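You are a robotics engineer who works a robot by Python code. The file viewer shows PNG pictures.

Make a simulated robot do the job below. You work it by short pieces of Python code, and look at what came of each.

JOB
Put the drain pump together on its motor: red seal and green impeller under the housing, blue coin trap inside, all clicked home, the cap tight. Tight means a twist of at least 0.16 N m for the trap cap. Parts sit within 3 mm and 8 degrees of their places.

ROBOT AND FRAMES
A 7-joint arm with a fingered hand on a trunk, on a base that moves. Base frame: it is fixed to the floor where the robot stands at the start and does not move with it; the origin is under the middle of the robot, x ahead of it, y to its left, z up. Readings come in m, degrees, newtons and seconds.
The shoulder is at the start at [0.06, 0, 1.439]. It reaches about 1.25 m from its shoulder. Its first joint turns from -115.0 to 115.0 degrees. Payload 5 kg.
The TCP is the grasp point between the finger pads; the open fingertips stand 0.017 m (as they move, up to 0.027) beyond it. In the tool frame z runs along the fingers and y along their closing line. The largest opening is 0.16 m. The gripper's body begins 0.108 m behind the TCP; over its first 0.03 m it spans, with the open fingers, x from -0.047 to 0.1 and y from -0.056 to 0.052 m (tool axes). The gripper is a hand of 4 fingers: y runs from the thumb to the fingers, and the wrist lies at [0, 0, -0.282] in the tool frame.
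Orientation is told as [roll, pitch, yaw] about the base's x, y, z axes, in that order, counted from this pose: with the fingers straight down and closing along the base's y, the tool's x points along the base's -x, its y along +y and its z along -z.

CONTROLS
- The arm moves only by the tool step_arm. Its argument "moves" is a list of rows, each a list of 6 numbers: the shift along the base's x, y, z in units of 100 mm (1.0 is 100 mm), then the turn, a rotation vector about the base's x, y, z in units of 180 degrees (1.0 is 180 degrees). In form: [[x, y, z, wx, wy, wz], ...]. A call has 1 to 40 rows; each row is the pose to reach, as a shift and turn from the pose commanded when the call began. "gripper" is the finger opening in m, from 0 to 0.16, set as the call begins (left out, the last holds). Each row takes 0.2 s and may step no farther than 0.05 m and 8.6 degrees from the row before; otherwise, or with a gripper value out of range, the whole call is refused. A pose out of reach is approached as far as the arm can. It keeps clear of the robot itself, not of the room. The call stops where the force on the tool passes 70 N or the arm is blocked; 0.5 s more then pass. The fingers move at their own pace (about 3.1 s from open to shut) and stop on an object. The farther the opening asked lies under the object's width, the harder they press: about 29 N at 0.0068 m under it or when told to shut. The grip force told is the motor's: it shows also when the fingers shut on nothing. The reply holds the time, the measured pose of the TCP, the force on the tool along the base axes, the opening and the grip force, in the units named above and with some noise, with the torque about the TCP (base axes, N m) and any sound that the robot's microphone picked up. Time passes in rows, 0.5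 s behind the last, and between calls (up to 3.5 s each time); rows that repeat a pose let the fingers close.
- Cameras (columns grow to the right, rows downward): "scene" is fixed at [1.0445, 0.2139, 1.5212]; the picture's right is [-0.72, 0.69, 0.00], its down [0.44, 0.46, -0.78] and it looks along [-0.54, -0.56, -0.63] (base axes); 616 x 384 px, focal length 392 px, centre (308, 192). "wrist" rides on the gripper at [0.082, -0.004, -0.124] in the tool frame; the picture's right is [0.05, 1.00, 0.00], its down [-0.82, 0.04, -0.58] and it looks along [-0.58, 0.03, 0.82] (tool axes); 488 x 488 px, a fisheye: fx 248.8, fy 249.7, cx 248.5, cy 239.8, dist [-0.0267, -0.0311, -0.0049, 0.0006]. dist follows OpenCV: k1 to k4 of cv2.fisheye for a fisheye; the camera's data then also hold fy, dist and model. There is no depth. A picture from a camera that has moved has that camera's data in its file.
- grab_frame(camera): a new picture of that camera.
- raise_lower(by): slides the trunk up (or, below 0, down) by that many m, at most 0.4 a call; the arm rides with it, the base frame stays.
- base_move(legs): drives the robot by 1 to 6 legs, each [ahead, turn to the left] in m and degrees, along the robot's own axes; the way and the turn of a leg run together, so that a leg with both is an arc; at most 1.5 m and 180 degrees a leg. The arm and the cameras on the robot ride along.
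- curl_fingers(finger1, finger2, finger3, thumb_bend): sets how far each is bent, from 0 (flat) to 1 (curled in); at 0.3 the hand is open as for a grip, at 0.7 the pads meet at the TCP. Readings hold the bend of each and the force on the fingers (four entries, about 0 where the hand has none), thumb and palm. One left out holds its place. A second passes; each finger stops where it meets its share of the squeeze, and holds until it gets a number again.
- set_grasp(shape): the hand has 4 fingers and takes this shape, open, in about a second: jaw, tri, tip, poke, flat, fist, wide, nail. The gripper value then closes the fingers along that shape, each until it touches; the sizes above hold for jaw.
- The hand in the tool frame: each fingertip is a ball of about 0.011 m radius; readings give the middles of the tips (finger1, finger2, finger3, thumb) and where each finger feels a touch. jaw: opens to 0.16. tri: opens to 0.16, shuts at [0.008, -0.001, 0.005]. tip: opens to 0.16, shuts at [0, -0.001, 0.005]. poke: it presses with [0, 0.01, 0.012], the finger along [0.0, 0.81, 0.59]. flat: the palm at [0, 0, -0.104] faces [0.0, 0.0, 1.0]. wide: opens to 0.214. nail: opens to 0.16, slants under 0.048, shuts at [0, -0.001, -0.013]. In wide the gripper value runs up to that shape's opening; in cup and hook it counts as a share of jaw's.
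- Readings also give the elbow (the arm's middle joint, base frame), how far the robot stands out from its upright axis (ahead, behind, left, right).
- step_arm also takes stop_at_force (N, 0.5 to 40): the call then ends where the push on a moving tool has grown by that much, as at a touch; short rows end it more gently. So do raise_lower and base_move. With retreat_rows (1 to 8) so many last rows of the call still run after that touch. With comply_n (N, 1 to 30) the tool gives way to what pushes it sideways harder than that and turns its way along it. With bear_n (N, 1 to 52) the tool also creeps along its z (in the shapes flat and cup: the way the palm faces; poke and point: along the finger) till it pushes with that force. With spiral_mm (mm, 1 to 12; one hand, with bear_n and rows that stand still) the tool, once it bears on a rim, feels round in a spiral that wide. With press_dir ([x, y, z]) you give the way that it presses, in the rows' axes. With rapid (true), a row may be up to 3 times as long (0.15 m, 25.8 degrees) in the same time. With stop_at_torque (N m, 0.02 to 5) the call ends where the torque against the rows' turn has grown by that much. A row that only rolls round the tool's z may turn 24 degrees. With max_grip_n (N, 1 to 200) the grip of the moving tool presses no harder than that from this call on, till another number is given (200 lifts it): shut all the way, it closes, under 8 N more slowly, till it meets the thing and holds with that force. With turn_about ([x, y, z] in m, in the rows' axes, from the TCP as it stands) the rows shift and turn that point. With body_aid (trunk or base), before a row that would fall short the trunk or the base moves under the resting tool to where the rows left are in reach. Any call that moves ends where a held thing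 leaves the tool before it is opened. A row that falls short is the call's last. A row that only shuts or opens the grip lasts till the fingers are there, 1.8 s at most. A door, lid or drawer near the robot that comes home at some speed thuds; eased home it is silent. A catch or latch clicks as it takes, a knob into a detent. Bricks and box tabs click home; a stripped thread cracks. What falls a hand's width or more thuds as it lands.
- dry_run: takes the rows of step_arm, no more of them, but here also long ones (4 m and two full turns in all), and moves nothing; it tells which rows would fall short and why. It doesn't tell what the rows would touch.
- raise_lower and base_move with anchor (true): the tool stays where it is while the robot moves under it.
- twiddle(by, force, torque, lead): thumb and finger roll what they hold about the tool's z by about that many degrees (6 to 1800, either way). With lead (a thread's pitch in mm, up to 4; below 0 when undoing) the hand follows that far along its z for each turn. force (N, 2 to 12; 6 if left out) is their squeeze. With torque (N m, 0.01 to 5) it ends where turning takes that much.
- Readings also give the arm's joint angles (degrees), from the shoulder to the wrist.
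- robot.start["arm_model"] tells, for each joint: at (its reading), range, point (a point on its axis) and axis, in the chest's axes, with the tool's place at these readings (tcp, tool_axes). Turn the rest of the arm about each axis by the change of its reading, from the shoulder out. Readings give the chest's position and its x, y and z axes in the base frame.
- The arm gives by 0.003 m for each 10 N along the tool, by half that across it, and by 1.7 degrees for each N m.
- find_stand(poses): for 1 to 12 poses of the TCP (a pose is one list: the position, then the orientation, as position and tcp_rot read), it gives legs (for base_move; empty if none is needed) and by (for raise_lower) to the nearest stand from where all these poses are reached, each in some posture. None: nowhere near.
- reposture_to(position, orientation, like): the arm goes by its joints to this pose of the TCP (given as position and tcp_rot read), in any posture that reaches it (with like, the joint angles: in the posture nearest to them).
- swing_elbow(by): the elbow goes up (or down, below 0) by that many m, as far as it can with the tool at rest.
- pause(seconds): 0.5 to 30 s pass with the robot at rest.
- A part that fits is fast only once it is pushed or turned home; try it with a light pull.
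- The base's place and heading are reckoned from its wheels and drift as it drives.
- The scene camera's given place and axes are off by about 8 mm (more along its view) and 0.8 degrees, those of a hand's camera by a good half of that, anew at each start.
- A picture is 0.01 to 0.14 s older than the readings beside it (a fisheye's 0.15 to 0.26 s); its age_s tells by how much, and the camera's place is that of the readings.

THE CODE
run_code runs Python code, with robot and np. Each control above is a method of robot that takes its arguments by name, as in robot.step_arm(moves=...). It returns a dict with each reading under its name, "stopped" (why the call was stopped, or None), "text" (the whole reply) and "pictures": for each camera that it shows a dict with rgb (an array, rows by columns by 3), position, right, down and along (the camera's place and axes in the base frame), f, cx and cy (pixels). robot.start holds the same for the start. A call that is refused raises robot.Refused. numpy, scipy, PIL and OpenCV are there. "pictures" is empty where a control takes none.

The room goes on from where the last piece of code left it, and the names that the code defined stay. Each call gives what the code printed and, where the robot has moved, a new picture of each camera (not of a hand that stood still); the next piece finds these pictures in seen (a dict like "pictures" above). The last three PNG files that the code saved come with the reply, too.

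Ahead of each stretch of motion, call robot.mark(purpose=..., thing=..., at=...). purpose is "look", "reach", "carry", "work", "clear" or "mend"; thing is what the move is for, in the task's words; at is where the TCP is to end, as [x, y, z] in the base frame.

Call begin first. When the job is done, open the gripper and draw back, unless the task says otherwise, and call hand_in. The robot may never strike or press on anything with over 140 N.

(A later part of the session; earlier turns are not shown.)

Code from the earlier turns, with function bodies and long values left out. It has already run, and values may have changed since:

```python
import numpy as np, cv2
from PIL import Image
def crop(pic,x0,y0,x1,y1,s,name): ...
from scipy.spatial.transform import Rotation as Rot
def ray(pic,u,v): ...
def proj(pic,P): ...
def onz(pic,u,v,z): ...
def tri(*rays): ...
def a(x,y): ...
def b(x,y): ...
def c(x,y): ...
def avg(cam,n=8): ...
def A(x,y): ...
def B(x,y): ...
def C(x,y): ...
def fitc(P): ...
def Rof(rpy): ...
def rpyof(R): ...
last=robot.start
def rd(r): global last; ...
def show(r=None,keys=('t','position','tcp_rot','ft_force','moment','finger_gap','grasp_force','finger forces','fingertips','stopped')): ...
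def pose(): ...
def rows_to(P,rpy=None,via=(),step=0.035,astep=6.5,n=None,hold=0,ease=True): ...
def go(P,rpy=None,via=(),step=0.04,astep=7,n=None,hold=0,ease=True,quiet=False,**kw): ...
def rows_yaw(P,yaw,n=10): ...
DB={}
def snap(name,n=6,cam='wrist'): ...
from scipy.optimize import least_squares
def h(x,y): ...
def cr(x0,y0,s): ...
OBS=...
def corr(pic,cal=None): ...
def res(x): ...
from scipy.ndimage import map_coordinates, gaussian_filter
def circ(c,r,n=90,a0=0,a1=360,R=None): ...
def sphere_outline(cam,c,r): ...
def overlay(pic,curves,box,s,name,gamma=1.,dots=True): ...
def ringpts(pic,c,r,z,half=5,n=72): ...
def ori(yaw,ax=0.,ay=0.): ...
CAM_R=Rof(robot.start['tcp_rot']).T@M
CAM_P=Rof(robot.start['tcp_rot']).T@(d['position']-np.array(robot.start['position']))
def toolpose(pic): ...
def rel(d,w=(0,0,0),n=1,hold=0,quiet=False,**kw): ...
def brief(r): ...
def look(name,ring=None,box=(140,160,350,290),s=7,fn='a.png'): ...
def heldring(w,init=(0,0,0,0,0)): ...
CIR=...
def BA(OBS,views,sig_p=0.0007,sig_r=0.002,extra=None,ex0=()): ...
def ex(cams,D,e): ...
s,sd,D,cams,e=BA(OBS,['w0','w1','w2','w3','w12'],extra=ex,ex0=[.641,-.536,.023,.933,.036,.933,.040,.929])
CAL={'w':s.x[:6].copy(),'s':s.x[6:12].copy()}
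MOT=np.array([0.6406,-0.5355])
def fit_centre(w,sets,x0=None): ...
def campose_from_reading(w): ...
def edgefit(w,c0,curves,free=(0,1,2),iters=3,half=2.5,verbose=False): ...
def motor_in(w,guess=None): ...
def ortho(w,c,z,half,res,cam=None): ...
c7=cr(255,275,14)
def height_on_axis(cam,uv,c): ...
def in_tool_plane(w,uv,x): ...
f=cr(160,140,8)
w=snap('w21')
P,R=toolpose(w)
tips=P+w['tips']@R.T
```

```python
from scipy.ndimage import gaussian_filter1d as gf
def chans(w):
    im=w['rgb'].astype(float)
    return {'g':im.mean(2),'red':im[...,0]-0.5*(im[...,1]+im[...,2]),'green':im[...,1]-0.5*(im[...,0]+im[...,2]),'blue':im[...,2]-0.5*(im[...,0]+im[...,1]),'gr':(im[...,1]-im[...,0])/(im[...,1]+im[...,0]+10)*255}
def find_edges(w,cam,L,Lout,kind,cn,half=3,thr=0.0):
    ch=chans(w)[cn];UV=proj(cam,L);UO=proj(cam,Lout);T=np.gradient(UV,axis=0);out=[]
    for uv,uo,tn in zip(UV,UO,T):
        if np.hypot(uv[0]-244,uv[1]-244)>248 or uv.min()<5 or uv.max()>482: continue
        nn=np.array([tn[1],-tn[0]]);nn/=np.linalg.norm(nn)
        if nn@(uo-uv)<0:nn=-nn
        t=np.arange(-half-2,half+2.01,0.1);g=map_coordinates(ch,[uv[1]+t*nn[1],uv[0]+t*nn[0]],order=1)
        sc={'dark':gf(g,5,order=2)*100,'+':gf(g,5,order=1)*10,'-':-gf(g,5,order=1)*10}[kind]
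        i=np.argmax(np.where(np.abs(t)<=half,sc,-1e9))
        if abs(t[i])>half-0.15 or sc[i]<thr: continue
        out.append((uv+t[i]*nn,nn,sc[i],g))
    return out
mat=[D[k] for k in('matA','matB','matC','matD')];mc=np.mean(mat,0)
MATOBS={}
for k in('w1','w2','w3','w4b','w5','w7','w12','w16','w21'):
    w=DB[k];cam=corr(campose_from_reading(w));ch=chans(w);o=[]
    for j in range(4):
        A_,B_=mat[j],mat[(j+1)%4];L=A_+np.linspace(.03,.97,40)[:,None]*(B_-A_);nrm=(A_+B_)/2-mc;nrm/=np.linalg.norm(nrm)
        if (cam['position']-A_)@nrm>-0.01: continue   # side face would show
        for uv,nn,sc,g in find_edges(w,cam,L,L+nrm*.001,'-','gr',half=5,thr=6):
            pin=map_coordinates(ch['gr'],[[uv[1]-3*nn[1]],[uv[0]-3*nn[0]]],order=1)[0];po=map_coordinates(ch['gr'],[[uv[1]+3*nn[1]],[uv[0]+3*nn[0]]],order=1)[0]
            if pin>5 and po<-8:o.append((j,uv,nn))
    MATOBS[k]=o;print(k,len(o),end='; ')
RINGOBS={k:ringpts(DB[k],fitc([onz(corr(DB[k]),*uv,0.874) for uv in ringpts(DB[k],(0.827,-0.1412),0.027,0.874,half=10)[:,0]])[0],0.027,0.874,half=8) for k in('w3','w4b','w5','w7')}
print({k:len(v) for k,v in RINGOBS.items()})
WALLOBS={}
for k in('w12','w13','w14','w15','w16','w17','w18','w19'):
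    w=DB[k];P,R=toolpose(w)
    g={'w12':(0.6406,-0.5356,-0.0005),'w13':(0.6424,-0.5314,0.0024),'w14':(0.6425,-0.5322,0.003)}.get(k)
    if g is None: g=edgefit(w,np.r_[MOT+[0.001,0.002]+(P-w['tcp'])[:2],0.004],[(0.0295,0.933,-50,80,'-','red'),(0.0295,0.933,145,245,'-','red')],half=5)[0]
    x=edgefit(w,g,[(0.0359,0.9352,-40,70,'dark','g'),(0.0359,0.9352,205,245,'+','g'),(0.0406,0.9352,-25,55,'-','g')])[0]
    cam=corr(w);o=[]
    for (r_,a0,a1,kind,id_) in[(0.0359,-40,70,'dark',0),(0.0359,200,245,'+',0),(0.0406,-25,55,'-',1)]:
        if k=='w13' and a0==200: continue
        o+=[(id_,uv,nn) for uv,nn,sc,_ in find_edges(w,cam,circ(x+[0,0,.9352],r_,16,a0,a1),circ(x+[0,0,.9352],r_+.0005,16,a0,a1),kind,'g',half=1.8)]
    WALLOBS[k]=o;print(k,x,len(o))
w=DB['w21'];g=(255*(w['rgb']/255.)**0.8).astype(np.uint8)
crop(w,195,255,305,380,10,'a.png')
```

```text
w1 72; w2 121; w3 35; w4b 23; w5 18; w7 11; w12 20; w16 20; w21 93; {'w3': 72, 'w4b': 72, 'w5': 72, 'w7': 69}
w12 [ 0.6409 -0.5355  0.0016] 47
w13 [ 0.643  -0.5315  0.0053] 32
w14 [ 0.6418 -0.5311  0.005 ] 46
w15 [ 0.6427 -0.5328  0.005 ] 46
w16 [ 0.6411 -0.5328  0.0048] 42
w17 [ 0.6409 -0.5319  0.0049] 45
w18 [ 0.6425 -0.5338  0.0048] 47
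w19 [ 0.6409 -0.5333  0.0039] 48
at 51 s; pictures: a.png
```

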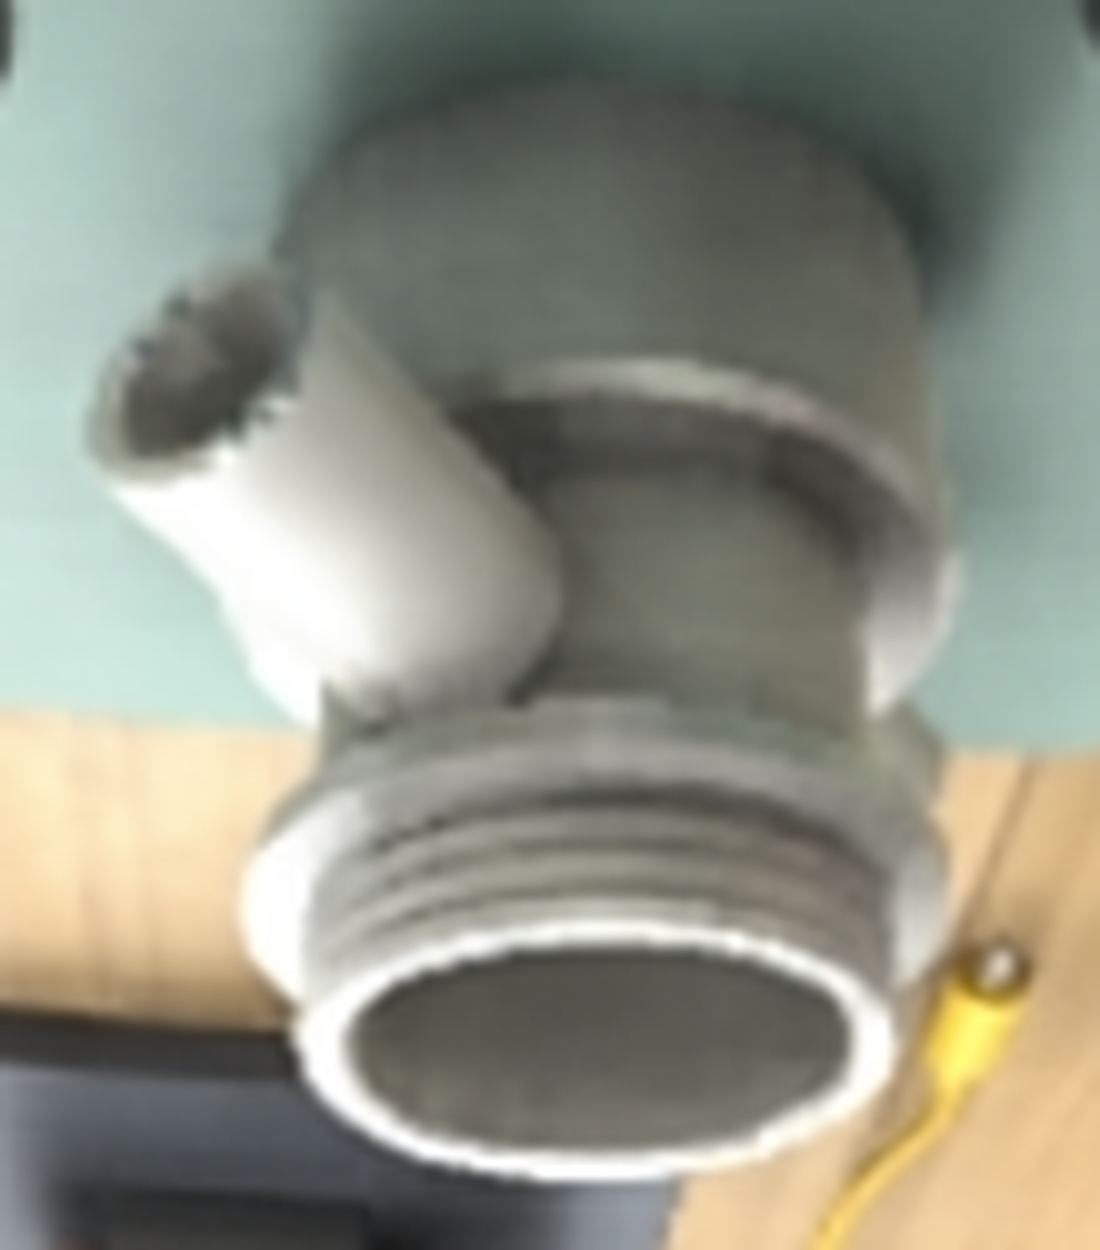

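```python
views=['w0','w1','w2','w3','w4b','w5','w7','w12','w13','w14','w15','w16','w17','w18','w19','w21']
a21=cr(170,140,9)
OBS['hub']['w21']=a21(670,568);OBS['hub']['w7']=c7(590,710)
def vray(cam,UV):
    return np.array([ray(cam,*uv)[1] for uv in UV])
def camdirs(w,UV,fs=1.):
    UV=np.array(UV,float);xd=(UV[:,0]-w['cx'])/(w['f']*fs);yd=(UV[:,1]-w['cy'])/(w['fy']*fs);rd_=np.hypot(xd,yd);k=w['dist'];th=rd_.copy()
    for i in range(8):
        th-=(th*(1+k[0]*th**2+k[1]*th**4+k[2]*th**6+k[3]*th**8)-rd_)/(1+3*k[0]*th**2+5*k[1]*th**4+7*k[2]*th**6+9*k[3]*th**8)
    s_=np.sin(th)/np.maximum(rd_,1e-9);return np.stack([xd*s_,yd*s_,np.cos(th)],1)
def onzv(cam,UV,z):
    d=camdirs(cam,UV)@np.stack([cam['right'],cam['down'],cam['along']]);t=(z-cam['position'][2])/d[:,2]
    return cam['position']+d*t[:,None],t
names=list(OBS);nv=len(views)
base={}
for v in views:
    P,R=toolpose(DB[v]);Pm=(P-np.array([0.0005,0,0])+DB[v]['tcp'])/2;base[v]=(Pm,R)
def unpack(x):
    o=13+6*nv;return x[:6],x[6:12],x[12],x[13:o].reshape(-1,6),x[o:o+3*len(names)].reshape(-1,3),x[o+3*len(names):]
def mkcam(w,P,R,cw,fs):
    pic={k:w[k] for k in('cx','cy','dist','model')};pic['f']=w['f']*(1+fs);pic['fy']=w['fy']*(1+fs)
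    M=R@CAM_R;pic['position']=P+R@CAM_P+M@cw[:3];pic['right'],pic['down'],pic['along']=(M@Rot.from_rotvec(cw[3:]).as_matrix()).T
    return pic
def res2(x,fsig=0.01,parts=False):
    cw,cs,fs,dv,X,e=unpack(x);cams={'s0':corr(DB['s0'],{'s':cs})};TP={}
    for v,d in zip(views,dv):
        P,R=base[v];P=P+d[:3];R=Rot.from_rotvec(d[3:]).as_matrix()@R;TP[v]=(P,R);cams[v]=mkcam(DB[v],P,R,cw,fs)
    mx,my,ma,hw,hl,zm,sx,sy,sR,cx,cy,rw,ro,zw=e;r={}
    r['pts']=np.concatenate([(proj(cams[v],P)[0]-uv)/0.5 for n,P in zip(names,X) for v,uv in OBS[n].items()])
    u=np.array([np.cos(ma),np.sin(ma)]);t=np.array([-u[1],u[0]]);N=np.array([-t,-u,t,u]);H=np.array([hl,hw,hl,hw]);L=[]
    for v,o in MATOBS.items():
        P,dist=onzv(cams[v],[q[1] for q in o],zm);j=np.array([q[0] for q in o])
        P2,_=onzv(cams[v],[q[1]+q[2]*0.5 for q in o],zm);sc=np.abs(((P2-P)[:,:2]*N[j]).sum(1))+1e-5
        L.append((((P[:,:2]-[mx,my])*N[j]).sum(1)-H[j])/sc*0.5)
    r['mat']=np.concatenate(L);L=[]
    for v,q in RINGOBS.items():
        P,_=onzv(cams[v],q[:,0],zm+0.0025);L.append((np.hypot(P[:,0]-sx,P[:,1]-sy)-sR)/0.0006)
    r['ring']=np.concatenate(L);L=[]
    for v,o in WALLOBS.items():
        P,_=onzv(cams[v],[q[1] for q in o],zw);L.append((np.hypot(P[:,0]-cx,P[:,1]-cy)-np.array([(rw,ro)[q[0]] for q in o]))/0.0005)
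    P,_=onzv(cams['w1'],CIR['wall_in']['w1'],zw);L.append((np.hypot(P[:,0]-cx,P[:,1]-cy)-rw)/0.0005)
    r['wall']=np.concatenate(L);Dd=dict(zip(names,X))
    tw=lambda v,p_:(TP[v][0]+TP[v][1]@np.array(p_))[2]
    r['con']=np.array([(tw('w5',(-0.0017,-0.046,0.0131))-zm)/.0006,(tw('w7',(-0.0016,-0.0353,0.005))-zm)/.0006,(tw('w17',(0.0059,0.0296,0.0162))-zw)/.0008,
        *((Dd['shaft'][:2]-[cx,cy])/.0003),*((Dd['collar'][:2]-[cx,cy])/.0003),*[(Dd[k][2]-zm)/.0007 for k in('matA','matB','matC','matD')]])
    sg=np.tile([.0009]*3+[.002]*3,(nv,1));sg[1:4,3:]=.004
    r['pri']=np.r_[cw[:3]/.004,cw[3:]/.008,cs[:3]/.008,cs[3:]/.014,fs/fsig,(dv/sg).ravel()]
    return (r,cams,TP) if parts else np.concatenate(list(r.values()))
e0=[mc[0],mc[1],np.radians(-16.9),0.128,0.150,0.8685,0.827,-0.1412,0.0273,0.641,-0.534,0.0365,0.041,0.9355]
X0=np.array([D[n] for n in names]);SOL={}
for fsig in(1e-5,0.02):
    s2=least_squares(res2,np.r_[CAL['w'],CAL['s'],0,np.zeros(6*nv),X0.ravel(),e0],x_scale=0.01,loss='soft_l1',kwargs={'fsig':fsig},max_nfev=25);SOL[fsig]=s2
    cw,cs,fs,dv,X,e=unpack(s2.x);r,cams,TP=res2(s2.x,fsig,True)
    print('fsig',fsig,'cost',s2.cost,{k:round(float(np.sqrt(np.mean(v**2))),2) for k,v in r.items()});print(cw,cs,fs);print(e);print(r['con'])
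print(dv)
for n,P in zip(names,X):print(n,P)
```

```text
fsig 1e-05 cost 107.26803768596199 {'pts': 0.63, 'mat': 0.57, 'ring': 0.26, 'wall': 0.48, 'con': 0.55, 'pri': 0.58}
[ 0.0019  0.0038  0.0028  0.0032  0.0044 -0.0015] [-0.0006  0.001   0.0063 -0.0096 -0.0135  0.0085] -5.648964151623137e-08
[ 0.7202 -0.2236 -0.2979  0.1296  0.1496  0.8683  0.8235 -0.1423  0.0272
  0.6397 -0.5338  0.0357  0.0408  0.9366]
[-1.2362  0.7562  0.1722  0.6187 -0.1794  0.4555 -0.4736  0.1737 -0.5108
  0.094   0.2361]
fsig 0.02 cost 106.13412702612223 {'pts': 0.65, 'mat': 0.57, 'ring': 0.25, 'wall': 0.48, 'con': 0.57, 'pri': 0.56}
[ 0.002   0.004   0.0039  0.004   0.0041 -0.001 ] [-0.0002  0.0007  0.0063 -0.0098 -0.0139  0.009 ] -0.003976868568986757
[ 0.7202 -0.2235 -0.2985  0.1296  0.1497  0.8685  0.8234 -0.1423  0.0271
  0.6395 -0.534   0.0356  0.0407  0.9367]
[-1.3373  0.7424  0.1973  0.6241 -0.1693  0.4546 -0.4702  0.1152 -0.5107
  0.1279  0.2064]
[[ 0.0007 -0.      0.0005 -0.0003 -0.0028 -0.0001]
 [-0.0004 -0.0002  0.      0.0011  0.0059 -0.0006]
 [-0.0001 -0.0003  0.0001 -0.0011  0.0014 -0.0032]
 [-0.0008 -0.0007  0.0007 -0.0006 -0.002  -0.0007]
 [ 0.      0.0009 -0.     -0.      0.0003  0.0001]
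 [ 0.0004  0.     -0.0002  0.0002 -0.0004  0.    ]
 [ 0.0002  0.0002 -0.0006 -0.0001 -0.0007  0.0003]
 [ 0.0007  0.0019  0.0019  0.0005  0.      0.0013]
 [-0.0003 -0.0003  0.0002 -0.     -0.      0.    ]
 [-0.0006 -0.0004 -0.0008  0.0003 -0.0001  0.    ]
 [-0.001   0.0004 -0.0014  0.0002 -0.0004 -0.    ]
 [ 0.0004  0.0003 -0.0002 -0.0002 -0.     -0.0002]
 [ 0.0002 -0.0008 -0.0003  0.0001 -0.0001  0.    ]
 [-0.0005  0.     -0.      0.0002 -0.0001 -0.    ]
 [ 0.0003 -0.      0.0003  0.0001  0.0001 -0.    ]
 [ 0.0006 -0.0001  0.0002 -0.0005  0.0004 -0.    ]]
matA [ 0.7979 -0.4033  0.8685]
matB [ 0.5544 -0.3292  0.8681]
matC [ 0.6405 -0.0437  0.8685]
matD [ 0.8855 -0.1186  0.8686]
pl_n+ [ 0.5908 -0.4431  0.8732]
pl_n- [ 0.5483 -0.5838  0.8718]
pl_f- [ 0.6892 -0.6261  0.8739]
pl_f+ [ 0.7314 -0.4848  0.8721]
shaft [ 0.6397 -0.534   0.9489]
post1 [ 0.601  -0.5321  0.9372]
post2 [ 0.6064 -0.5144  0.9375]
hub [ 0.7673 -0.201   0.8907]
fl_f- [ 0.6689 -0.5888  0.9294]
fl_n+ [ 0.6098 -0.4803  0.9313]
fl_n- [ 0.5848 -0.5642  0.9296]
fl_f+ [ 0.6941 -0.5048  0.9299]
collar [ 0.6397 -0.5341  0.9383]
at 51 s; pictures: none, as the robot has not moved
```

```python
cw,cs,fs,dv,X,e=unpack(SOL[1e-5].x);CAL={'w':cw.copy(),'s':cs.copy()};D=dict(zip(names,X));MOT=e[9:11].copy();RW,RO,ZW=e[11:14];ZM=e[5]
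r_,cams,TP=res2(SOL[1e-5].x,1e-5,True)
cam=cams['w21'];P,R=TP['w21'];print(P,rpyof(R))
tipsv=[onz(cam,*a21(*q),ZM+0.011) for q in[(693,270),(908,412),(877,632),(658,728),(466,600),(458,380)]]
cc=fitc(tipsv);print(cc,[np.degrees(np.arctan2(*(t[:2]-cc[0])[::-1]))%60 for t in tipsv])
print('disc',fitc([onz(cam,*a21(*q),ZM+0.002) for q in[(433,450),(500,315),(600,243),(690,236),(800,275),(880,355),(918,460),(720,672),(600,665)]]))
print('hub',height_on_axis(cam,a21(670,568),cc[0]),fitc([onz(cam,*a21(*q),0.891) for q in[(580,565),(670,485),(760,570),(668,652)]]))
print('in tool',R.T@(np.r_[cc[0],ZM]-P))
IMP=cc[0]
```

```text
[ 0.7685 -0.199   0.9258] [  -0.0827   -0.1076 -106.1695]
(array([ 0.7677, -0.2012]), np.float64(0.020924664969614665), np.float64(0.00044539204337578855)) [np.float64(13.397675890030172), np.float64(11.833216557367258), np.float64(12.240097403980172), np.float64(11.899034365325562), np.float64(12.411472162378175), np.float64(13.837022774158356)]
disc (array([ 0.7672, -0.2014]), np.float64(0.02095893965543213), np.float64(0.00033641529876795255))
hub [ 0.7672 -0.201   0.8907] (array([ 0.7672, -0.2011]), np.float64(0.007239544430904799), np.float64(0.000142805246002979))
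in tool [-0.0022 -0.0001  0.0575]
at 51 s; pictures: none, as the robot has not moved
```

```python
d=R@np.array([-0.0022,-0.0018,0]);d[2]=-0.0365
rows=[[*(d*10*np.array([min(1,t*2),min(1,t*2),t])),0,0,-1.2/180*min(1,t*2)] for t in(0.14,0.28,0.42,0.56,0.7,0.82,0.92,1.0)]
r=rd(robot.step_arm(moves=[[float(v) for v in q] for q in rows],stop_at_force=3));brief(r)
if not r['stopped']:
    rel((0,0,0),n=1,hold=3,gripper=0.010,max_grip_n=12)
w=snap('w22');P,R=toolpose(w);tips=P+w['tips']@R.T;print(P,rpyof(R))
overlay(w,[sphere_outline(corr(w),t,0.011) for t in tips[[1,3]]],(180,170,310,280),10,'a.png',0.8)
```

```text
t: 52.9
position: [0.7651, -0.2007, 0.8889]
tcp_rot: [-0.2, -0.1, -107.2]
ft_force: [0.6, -0.2, -0.1]
moment: [-0.01, 0.04, -0.03]
finger_gap: 0.0322
grasp_force: 0.0
bend: [0.01, 0.62, 0.01, 0.62]
finger forces: [0.0, 0.1, 0.0, 0.0, 0.0, 0.0]
fingertips: [[0.0307, 0.1246, -0.0151], [0.0001, 0.0275, 0.006], [-0.0301, 0.1237, -0.014], [0.0, -0.0294, 0.0027]]
joint angles: [17.3, 70.9, 2.3, 82.0, -5.0, 27.3, 5.2]
joints allow a turn about the tool's z of: [210.0, -220.0]
t: 54.9
position: [0.7651, -0.2007, 0.8892]
tcp_rot: [-0.1, -0.1, -107.2]
ft_force: [0.1, 0.4, 1.4]
mean force: [0.02, 0.09, 0.93]
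moment: [-0.04, -0.03, -0.02]
finger_gap: 0.0186
grasp_force: 11.7
bend: [0.23, 0.64, 0.23, 0.65]
finger forces: [0.1, 10.6, 0.0, 0.0, 9.7, 0.0]
fingertips: [[0.03, 0.0991, 0.0032], [-0.0003, 0.022, 0.0071], [-0.0306, 0.0997, 0.0034], [0.0002, -0.0191, 0.0033]]
touch: [-, [-0.0007, 0.0203, 0.0195], -, [-0.0004, -0.016, 0.0091]]
joint angles: [17.3, 70.8, 2.3, 82.1, -5.1, 27.2, 5.2]
joints allow a turn about the tool's z of: [210.0, -220.0]
[ 0.7663 -0.1999  0.8899] [  -0.1427   -0.057  -107.222 ]
at 55 s; pictures: scene, wrist, a.png
```

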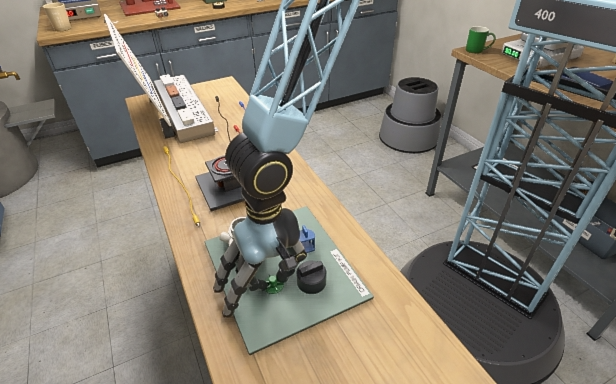

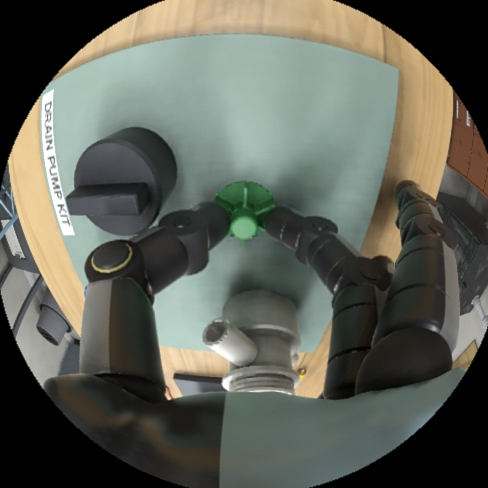

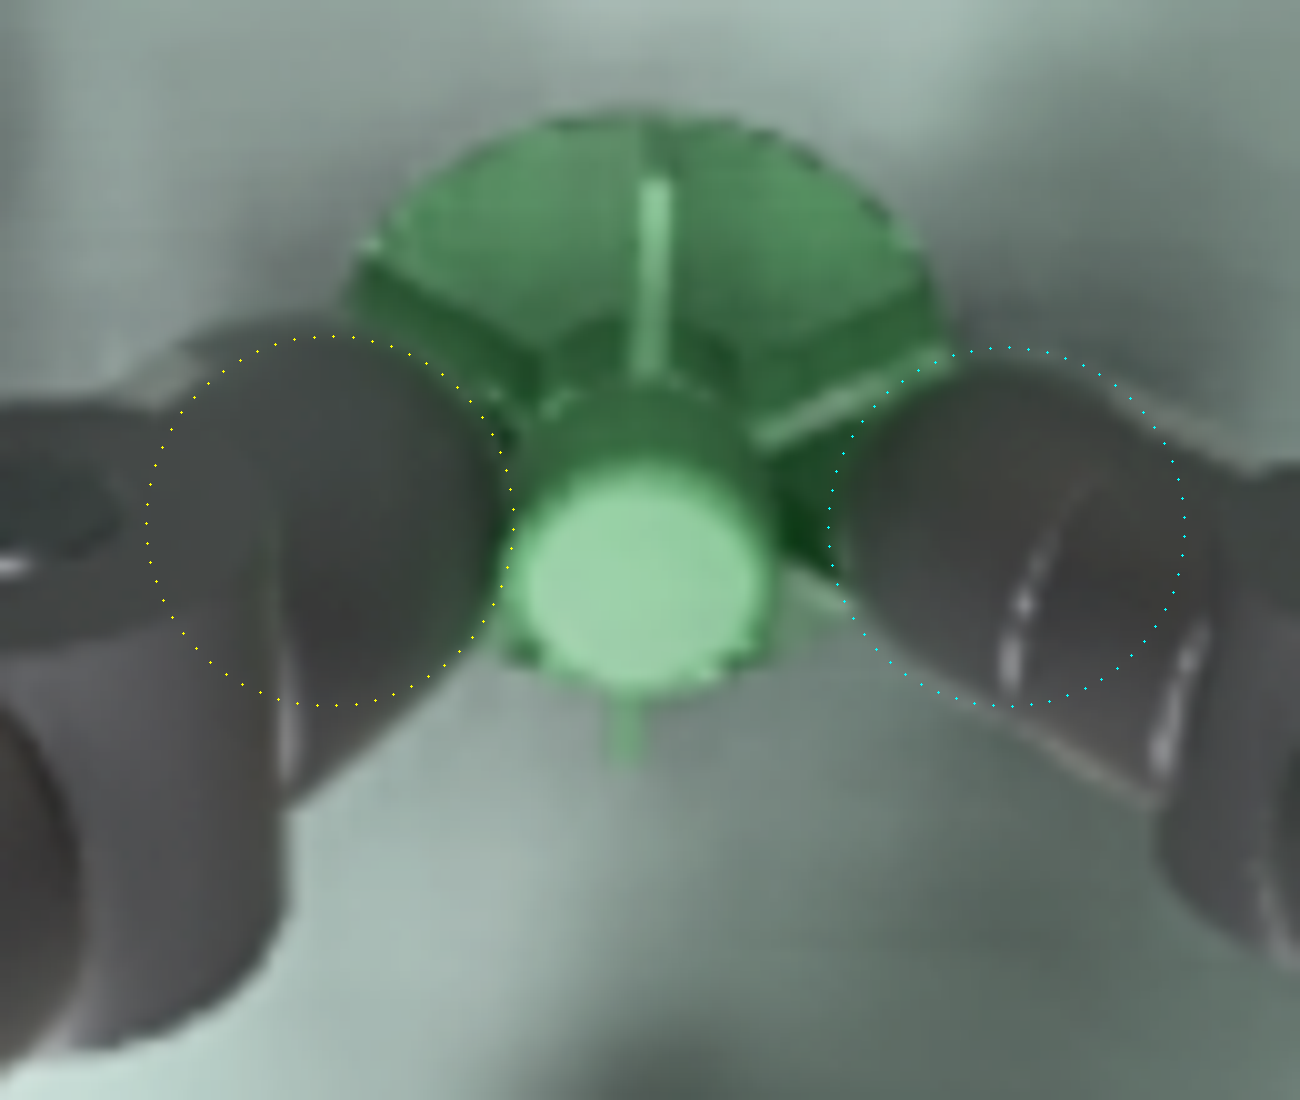

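```python
robot.mark(purpose='mend',thing='green impeller',at=[0.7651,-0.2007,0.8917])
rel((0,0,0.0026),n=2,hold=0,gripper=0.0235,quiet=True)
rel((0,0,0),n=1,hold=2,gripper=0.006,max_grip_n=12)
w=snap('w23');P,R=toolpose(w);tips=P+w['tips']@R.T;print(P,rpyof(R))
overlay(w,[sphere_outline(corr(w),t,0.011) for t in tips[[1,3]]],(180,170,310,280),10,'a.png',0.8)
```

```text
t: 57.0
position: [0.7652, -0.2021, 0.8925]
tcp_rot: [-0.2, -0.1, -107.2]
ft_force: [-0.4, -0.1, 1.0]
mean force: [-0.22, 0.04, 0.29]
moment: [0.0, -0.01, 0.0]
finger_gap: 0.0123
grasp_force: 11.9
bend: [0.11, 0.67, 0.12, 0.67]
finger forces: [0.0, 10.7, 0.1, 0.0, 10.6, 0.0]
fingertips: [[0.0294, 0.1135, -0.0055], [-0.0001, 0.0158, 0.0062], [-0.0296, 0.1131, -0.0049], [0.0004, -0.0177, 0.0048]]
touch: [-, [-0.0002, 0.0097, 0.0077], -, [-0.0001, -0.0102, 0.0062]]
joint angles: [17.3, 70.7, 2.3, 82.2, -5.0, 27.4, 5.2]
joints allow a turn about the tool's z of: [210.0, -220.0]
[ 0.7654 -0.1996  0.8922] [  -0.2093   -0.062  -107.3318]
at 57 s; pictures: scene, wrist, a.png
```

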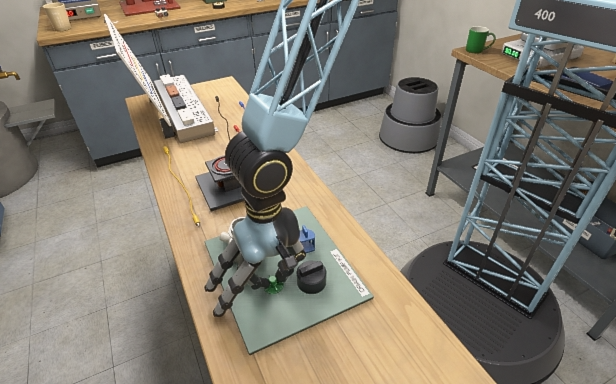

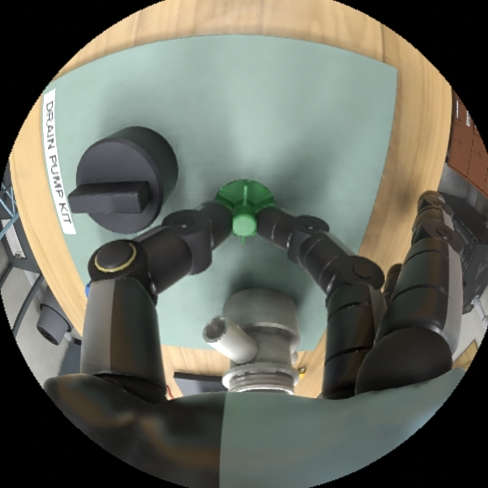

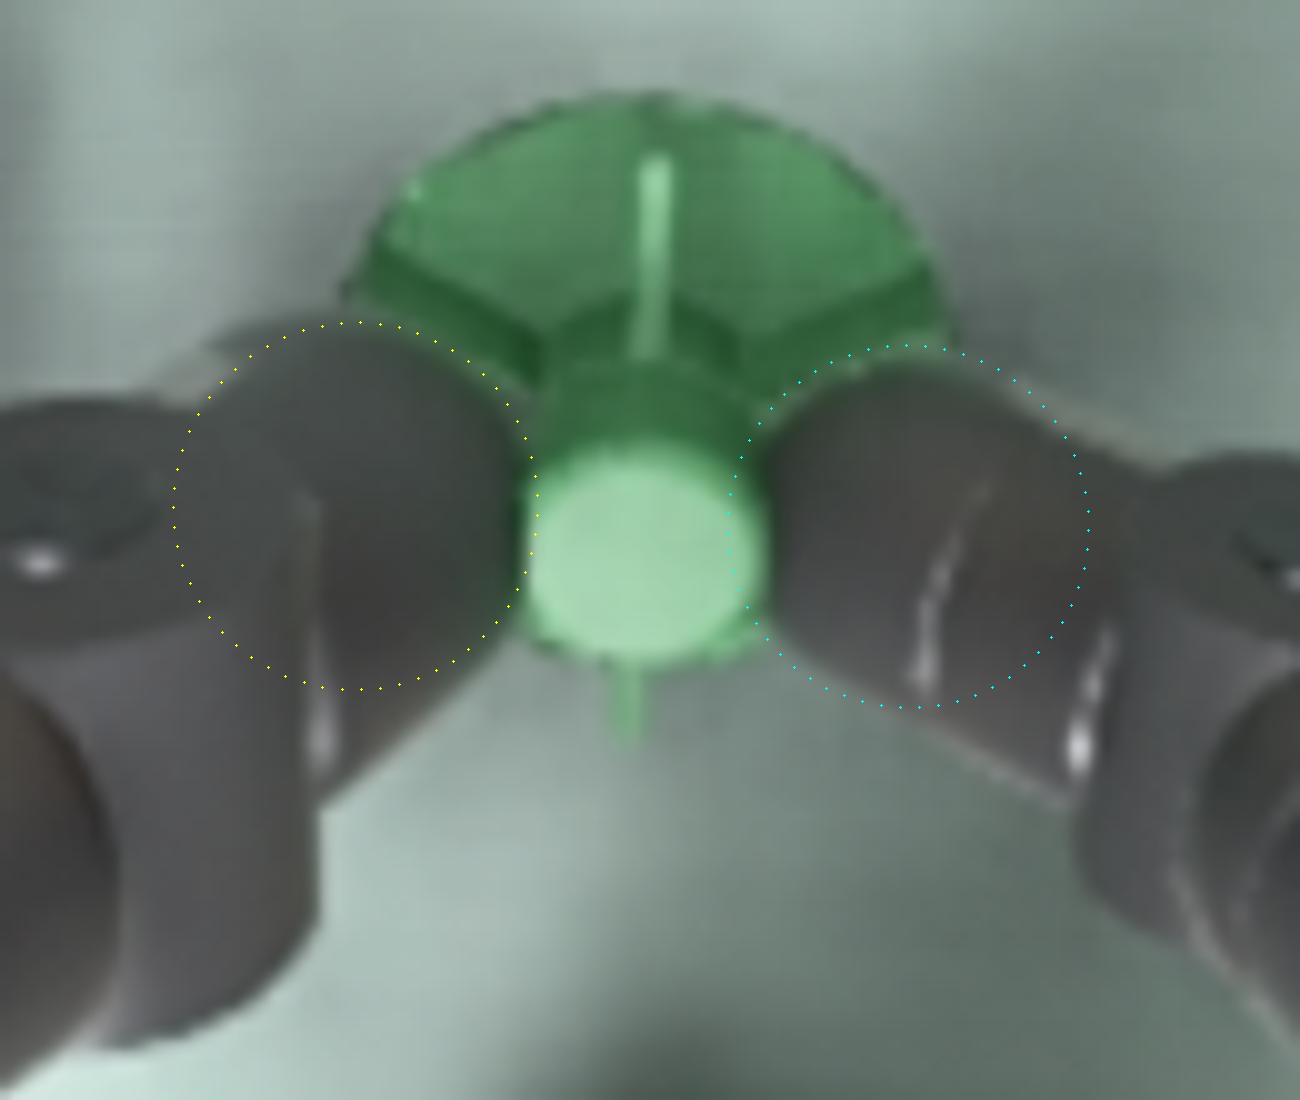

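```python
robot.mark(purpose='carry',thing='green impeller',at=[0.6397,-0.5338,0.962])
go((0.6397,-0.5338,0.992),(0,0,252.7),via=[(0.764,-0.206,0.945),(0.748,-0.255,1.008),(0.70,-0.385,1.028),(0.648,-0.512,1.01)],step=0.04,hold=2,gripper=0.0,max_grip_n=20,quiet=True);brief(last)
w=snap('w24');P,R=toolpose(w);tips=P+w['tips']@R.T;print(P,rpyof(R))
overlay(w,[circ((*MOT,ZW),RW),circ((*MOT,ZW),RO)],(175,130,315,270),9,'a.png',0.7)
s_=snap('s24',cam='scene');crop(s_,190,115,270,195,12,'b.png')
```

```text
t: 60.8
position: [0.6389, -0.5309, 0.9914]
tcp_rot: [0.2, -0.2, -107.7]
ft_force: [-0.6, 0.2, -0.5]
mean force: [0.13, 0.03, -0.17]
moment: [0.0, -0.04, 0.01]
finger_gap: 0.0117
grasp_force: 20.0
bend: [0.27, 0.68, 0.28, 0.67]
finger forces: [0.0, 17.9, 0.0, 0.0, 17.7, 0.0]
fingertips: [[0.0299, 0.0951, 0.0039], [-0.0001, 0.0158, 0.0062], [-0.0298, 0.0937, 0.0042], [0.0001, -0.0169, 0.0038]]
touch: [-, [0.0006, 0.0095, 0.0065], -, [0.0003, -0.0082, 0.0052]]
joint angles: [46.0, 65.1, 5.6, 77.5, -8.6, 37.4, -19.1]
joints allow a turn about the tool's z of: [230.0, -180.0]
[ 0.6397 -0.5322  0.9905] [   0.2901   -0.1012 -107.7167]
at 61 s; pictures: scene, wrist, a.png, b.png
```

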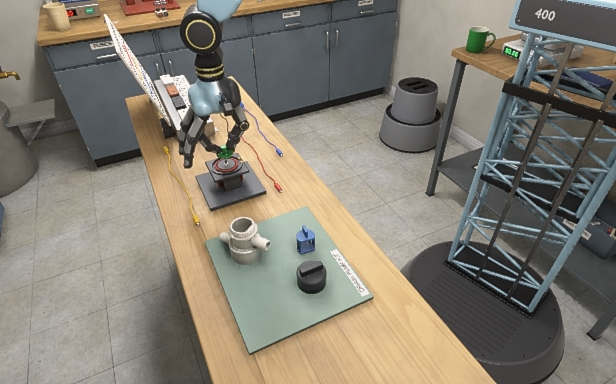

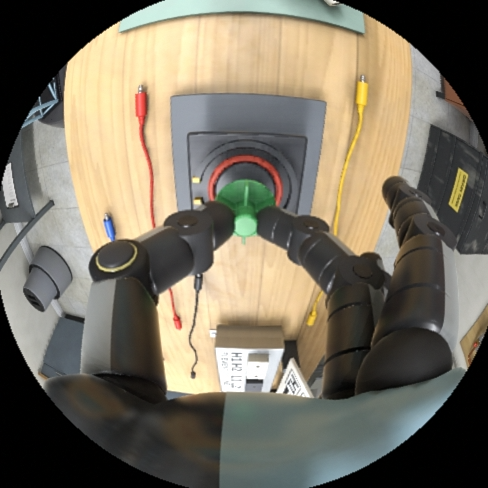

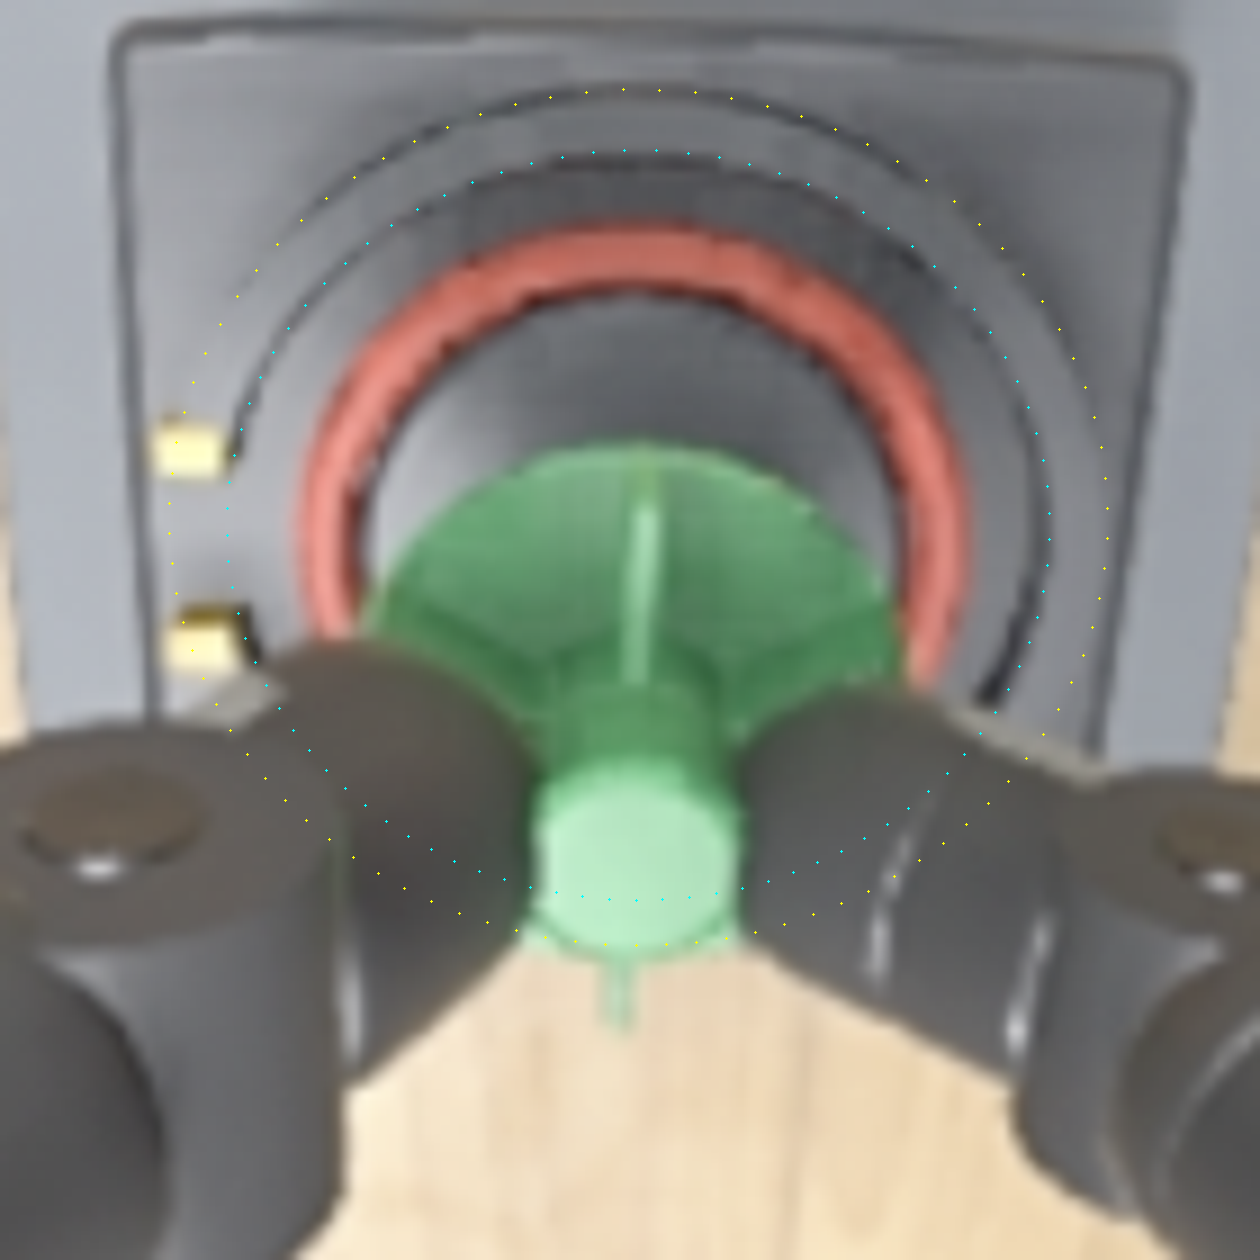

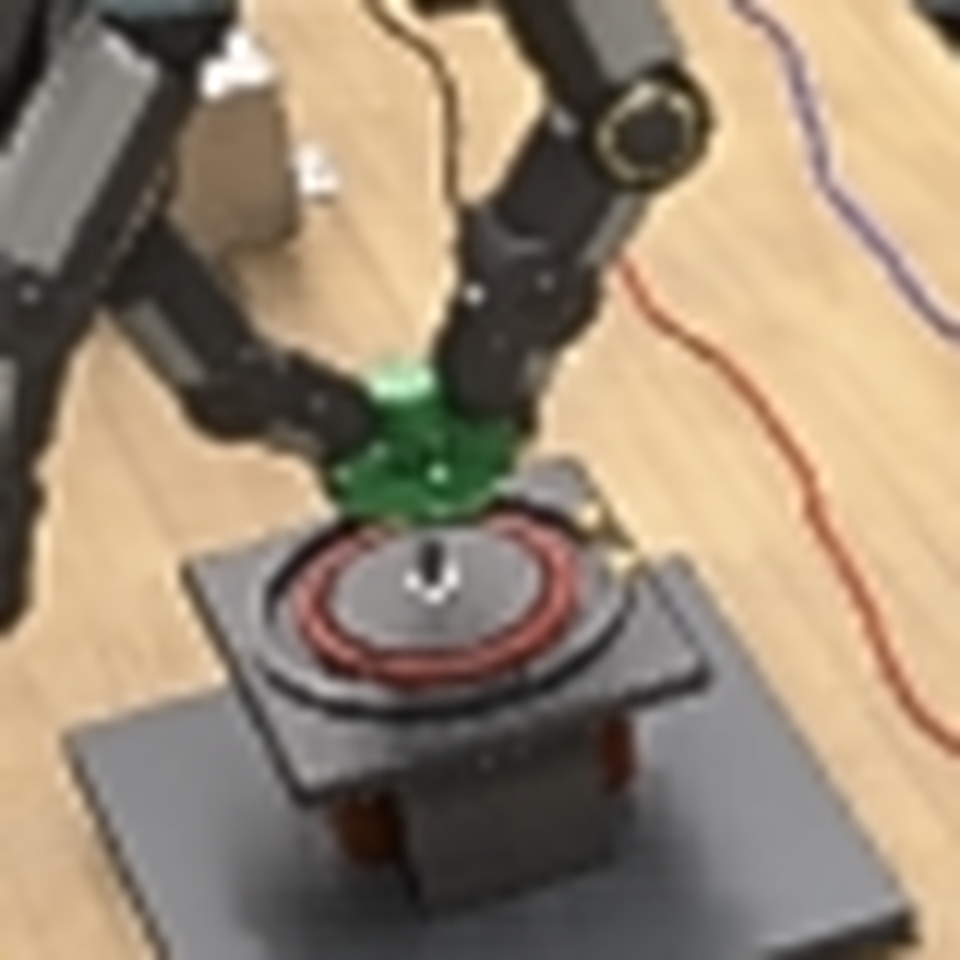

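```python
def tool_cam(w):
    return mkcam(w,np.zeros(3),np.eye(3),CAL['w'],0.)
def onplane_tool(w,uv,z):
    o,d=ray(tool_cam(w),*uv);return o+d*(z-o[2])/d[2]
a24=cr(175,130,9);a23=cr(180,170,10)
for k,f,hub,v1,v2,disc in[('w23',a23,(643,557),(655,158),(627,742),[(345,290),(415,190),(520,120),(650,92),(780,122),(880,200),(950,320)]),('w24',a24,(637,868),(645,505),(618,1030),[(370,610),(450,505),(540,458),(645,440),(760,468),(850,540),(895,610)])]:
    w=DB[k];print(k,'hub',onplane_tool(w,f(*hub),0.024-0.0225),'vanes',(onplane_tool(w,f(*v1),0.013)+onplane_tool(w,f(*v2),0.013))/2,np.linalg.norm(onplane_tool(w,f(*v1),0.013)-onplane_tool(w,f(*v2),0.013))/2,'disc',fitc([onplane_tool(w,f(*q),0.023) for q in disc]))
w=DB['w24'];P,R=toolpose(w)
def motor_fit(w,adir,guess=(0,0,0),span=75):
    cv=[(RW,ZW,adir-span,adir+span,'dark','g'),(RO,ZW,adir-45,adir+45,'dark','g')]
    return edgefit(w,np.r_[MOT,0]+guess,cv,half=2)
x=edgefit(w,np.r_[MOT,0],[(0.030,0.9325,-25,170,'-','red')],free=(0,1));print('seal',x)
x=edgefit(w,np.r_[MOT,0],[(0.030,0.9325,-25,170,'-','red')]);print('seal',x)
cam=corr(w)
wi=[onz(cam,*a24(*q),ZW) for q in[(237,450),(268,360),(340,268),(430,205),(640,152),(800,180),(920,260),(1020,400),(1050,540),(1035,630),(1000,700),(243,630)]];print(fitc(wi))
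wo=[onz(cam,*a24(*q),ZW) for q in[(330,200),(450,128),(640,90),(850,135),(1105,500),(1108,560)]];print(fitc(wo))
po=[onz(cam,*a24(*q),0.9375) for q in[(190,452),(203,650)]];print(po,np.degrees(np.arctan2(*(np.mean(po,0)[:2]-fitc(wi)[0])[::-1])))
print('tcp',P,rpyof(R),'imp bottom',P+R@np.array([0,0.0005,0.024]))
```

```text
w23 hub [-0.0003 -0.0003  0.0015] vanes [-0.0009 -0.0006  0.013 ] 0.021221327147411838 disc (array([-0.0003, -0.0006]), np.float64(0.020639455453738836), np.float64(0.00020129715270751893))
w24 hub [-0.0007  0.0006  0.0015] vanes [-0.0011  0.      0.013 ] 0.021223671761843997 disc (array([0.0004, 0.    ]), np.float64(0.020342125396759284), np.float64(0.00012558488739285525))
seal (array([ 0.6387, -0.5355,  0.    ]), np.float64(0.11536157355669847), 48)
seal (array([ 0.6386, -0.5358, -0.0013]), np.float64(0.09264708017340809), 48)
(array([ 0.6396, -0.5339]), np.float64(0.03566702842744063), np.float64(0.00017722145203639565))
(array([ 0.64  , -0.5337]), np.float64(0.04059892489114486), np.float64(0.0001300686171477767))
[array([ 0.6055, -0.5141,  0.9375]), array([ 0.6001, -0.5322,  0.9375])] 163.67808511028727
tcp [ 0.6397 -0.5322  0.9905] [   0.2901   -0.1012 -107.7167] imp bottom [ 0.6403 -0.5325  0.9665]
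at 61 s; pictures: none, as the robot has not moved
```

```python
rows=[[0.002*min(1,t*3),-0.012*min(1,t*3),-0.33*t,0,0,0] for t in(0.15,0.3,0.42,0.5,0.57,0.64,0.71,0.78,0.85,0.92,1.0)]
r=rd(robot.step_arm(moves=rows,stop_at_force=4));brief(r)
w=snap('w25');P,R=toolpose(w);print(P,rpyof(R))
overlay(w,[circ((*MOT,ZW),RW),circ((*MOT,ZW),RO)],(175,130,315,270),9,'a.png',0.7)
s_=snap('s25',cam='scene');crop(s_,190,125,270,195,12,'b.png')
```

```text
t: 63.1
position: [0.6405, -0.5334, 0.9691]
tcp_rot: [0.3, 0.2, -107.7]
ft_force: [-0.8, 0.5, 0.8]
moment: [0.02, 0.02, 0.01]
finger_gap: 0.0121
grasp_force: 20.0
bend: [0.27, 0.68, 0.28, 0.67]
finger forces: [0.0, 18.0, 0.0, 0.0, 19.0, 0.0]
fingertips: [[0.0299, 0.0951, 0.0039], [-0.0001, 0.0158, 0.0062], [-0.0298, 0.0937, 0.0042], [0.0001, -0.0169, 0.0038]]
touch: [-, [0.0014, 0.0094, 0.0057], -, [-0.0002, -0.0075, 0.0052]]
joint angles: [46.3, 67.3, 5.8, 76.1, -8.4, 36.7, -19.6]
joints allow a turn about the tool's z of: [230.0, -180.0]
stopped in row 9: the force on the tool changed by as much as was asked; the commanded pose now lies on the row's line, as far along as the tool got
STOP: stopped in row 9: the force on the tool changed by as much as was asked; the commanded pose now lies on the row's line, as far along as the tool got
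[ 0.6412 -0.5337  0.969 ] [   0.3369    0.2735 -107.6695]
at 63 s; pictures: scene, wrist, a.png, b.png
```

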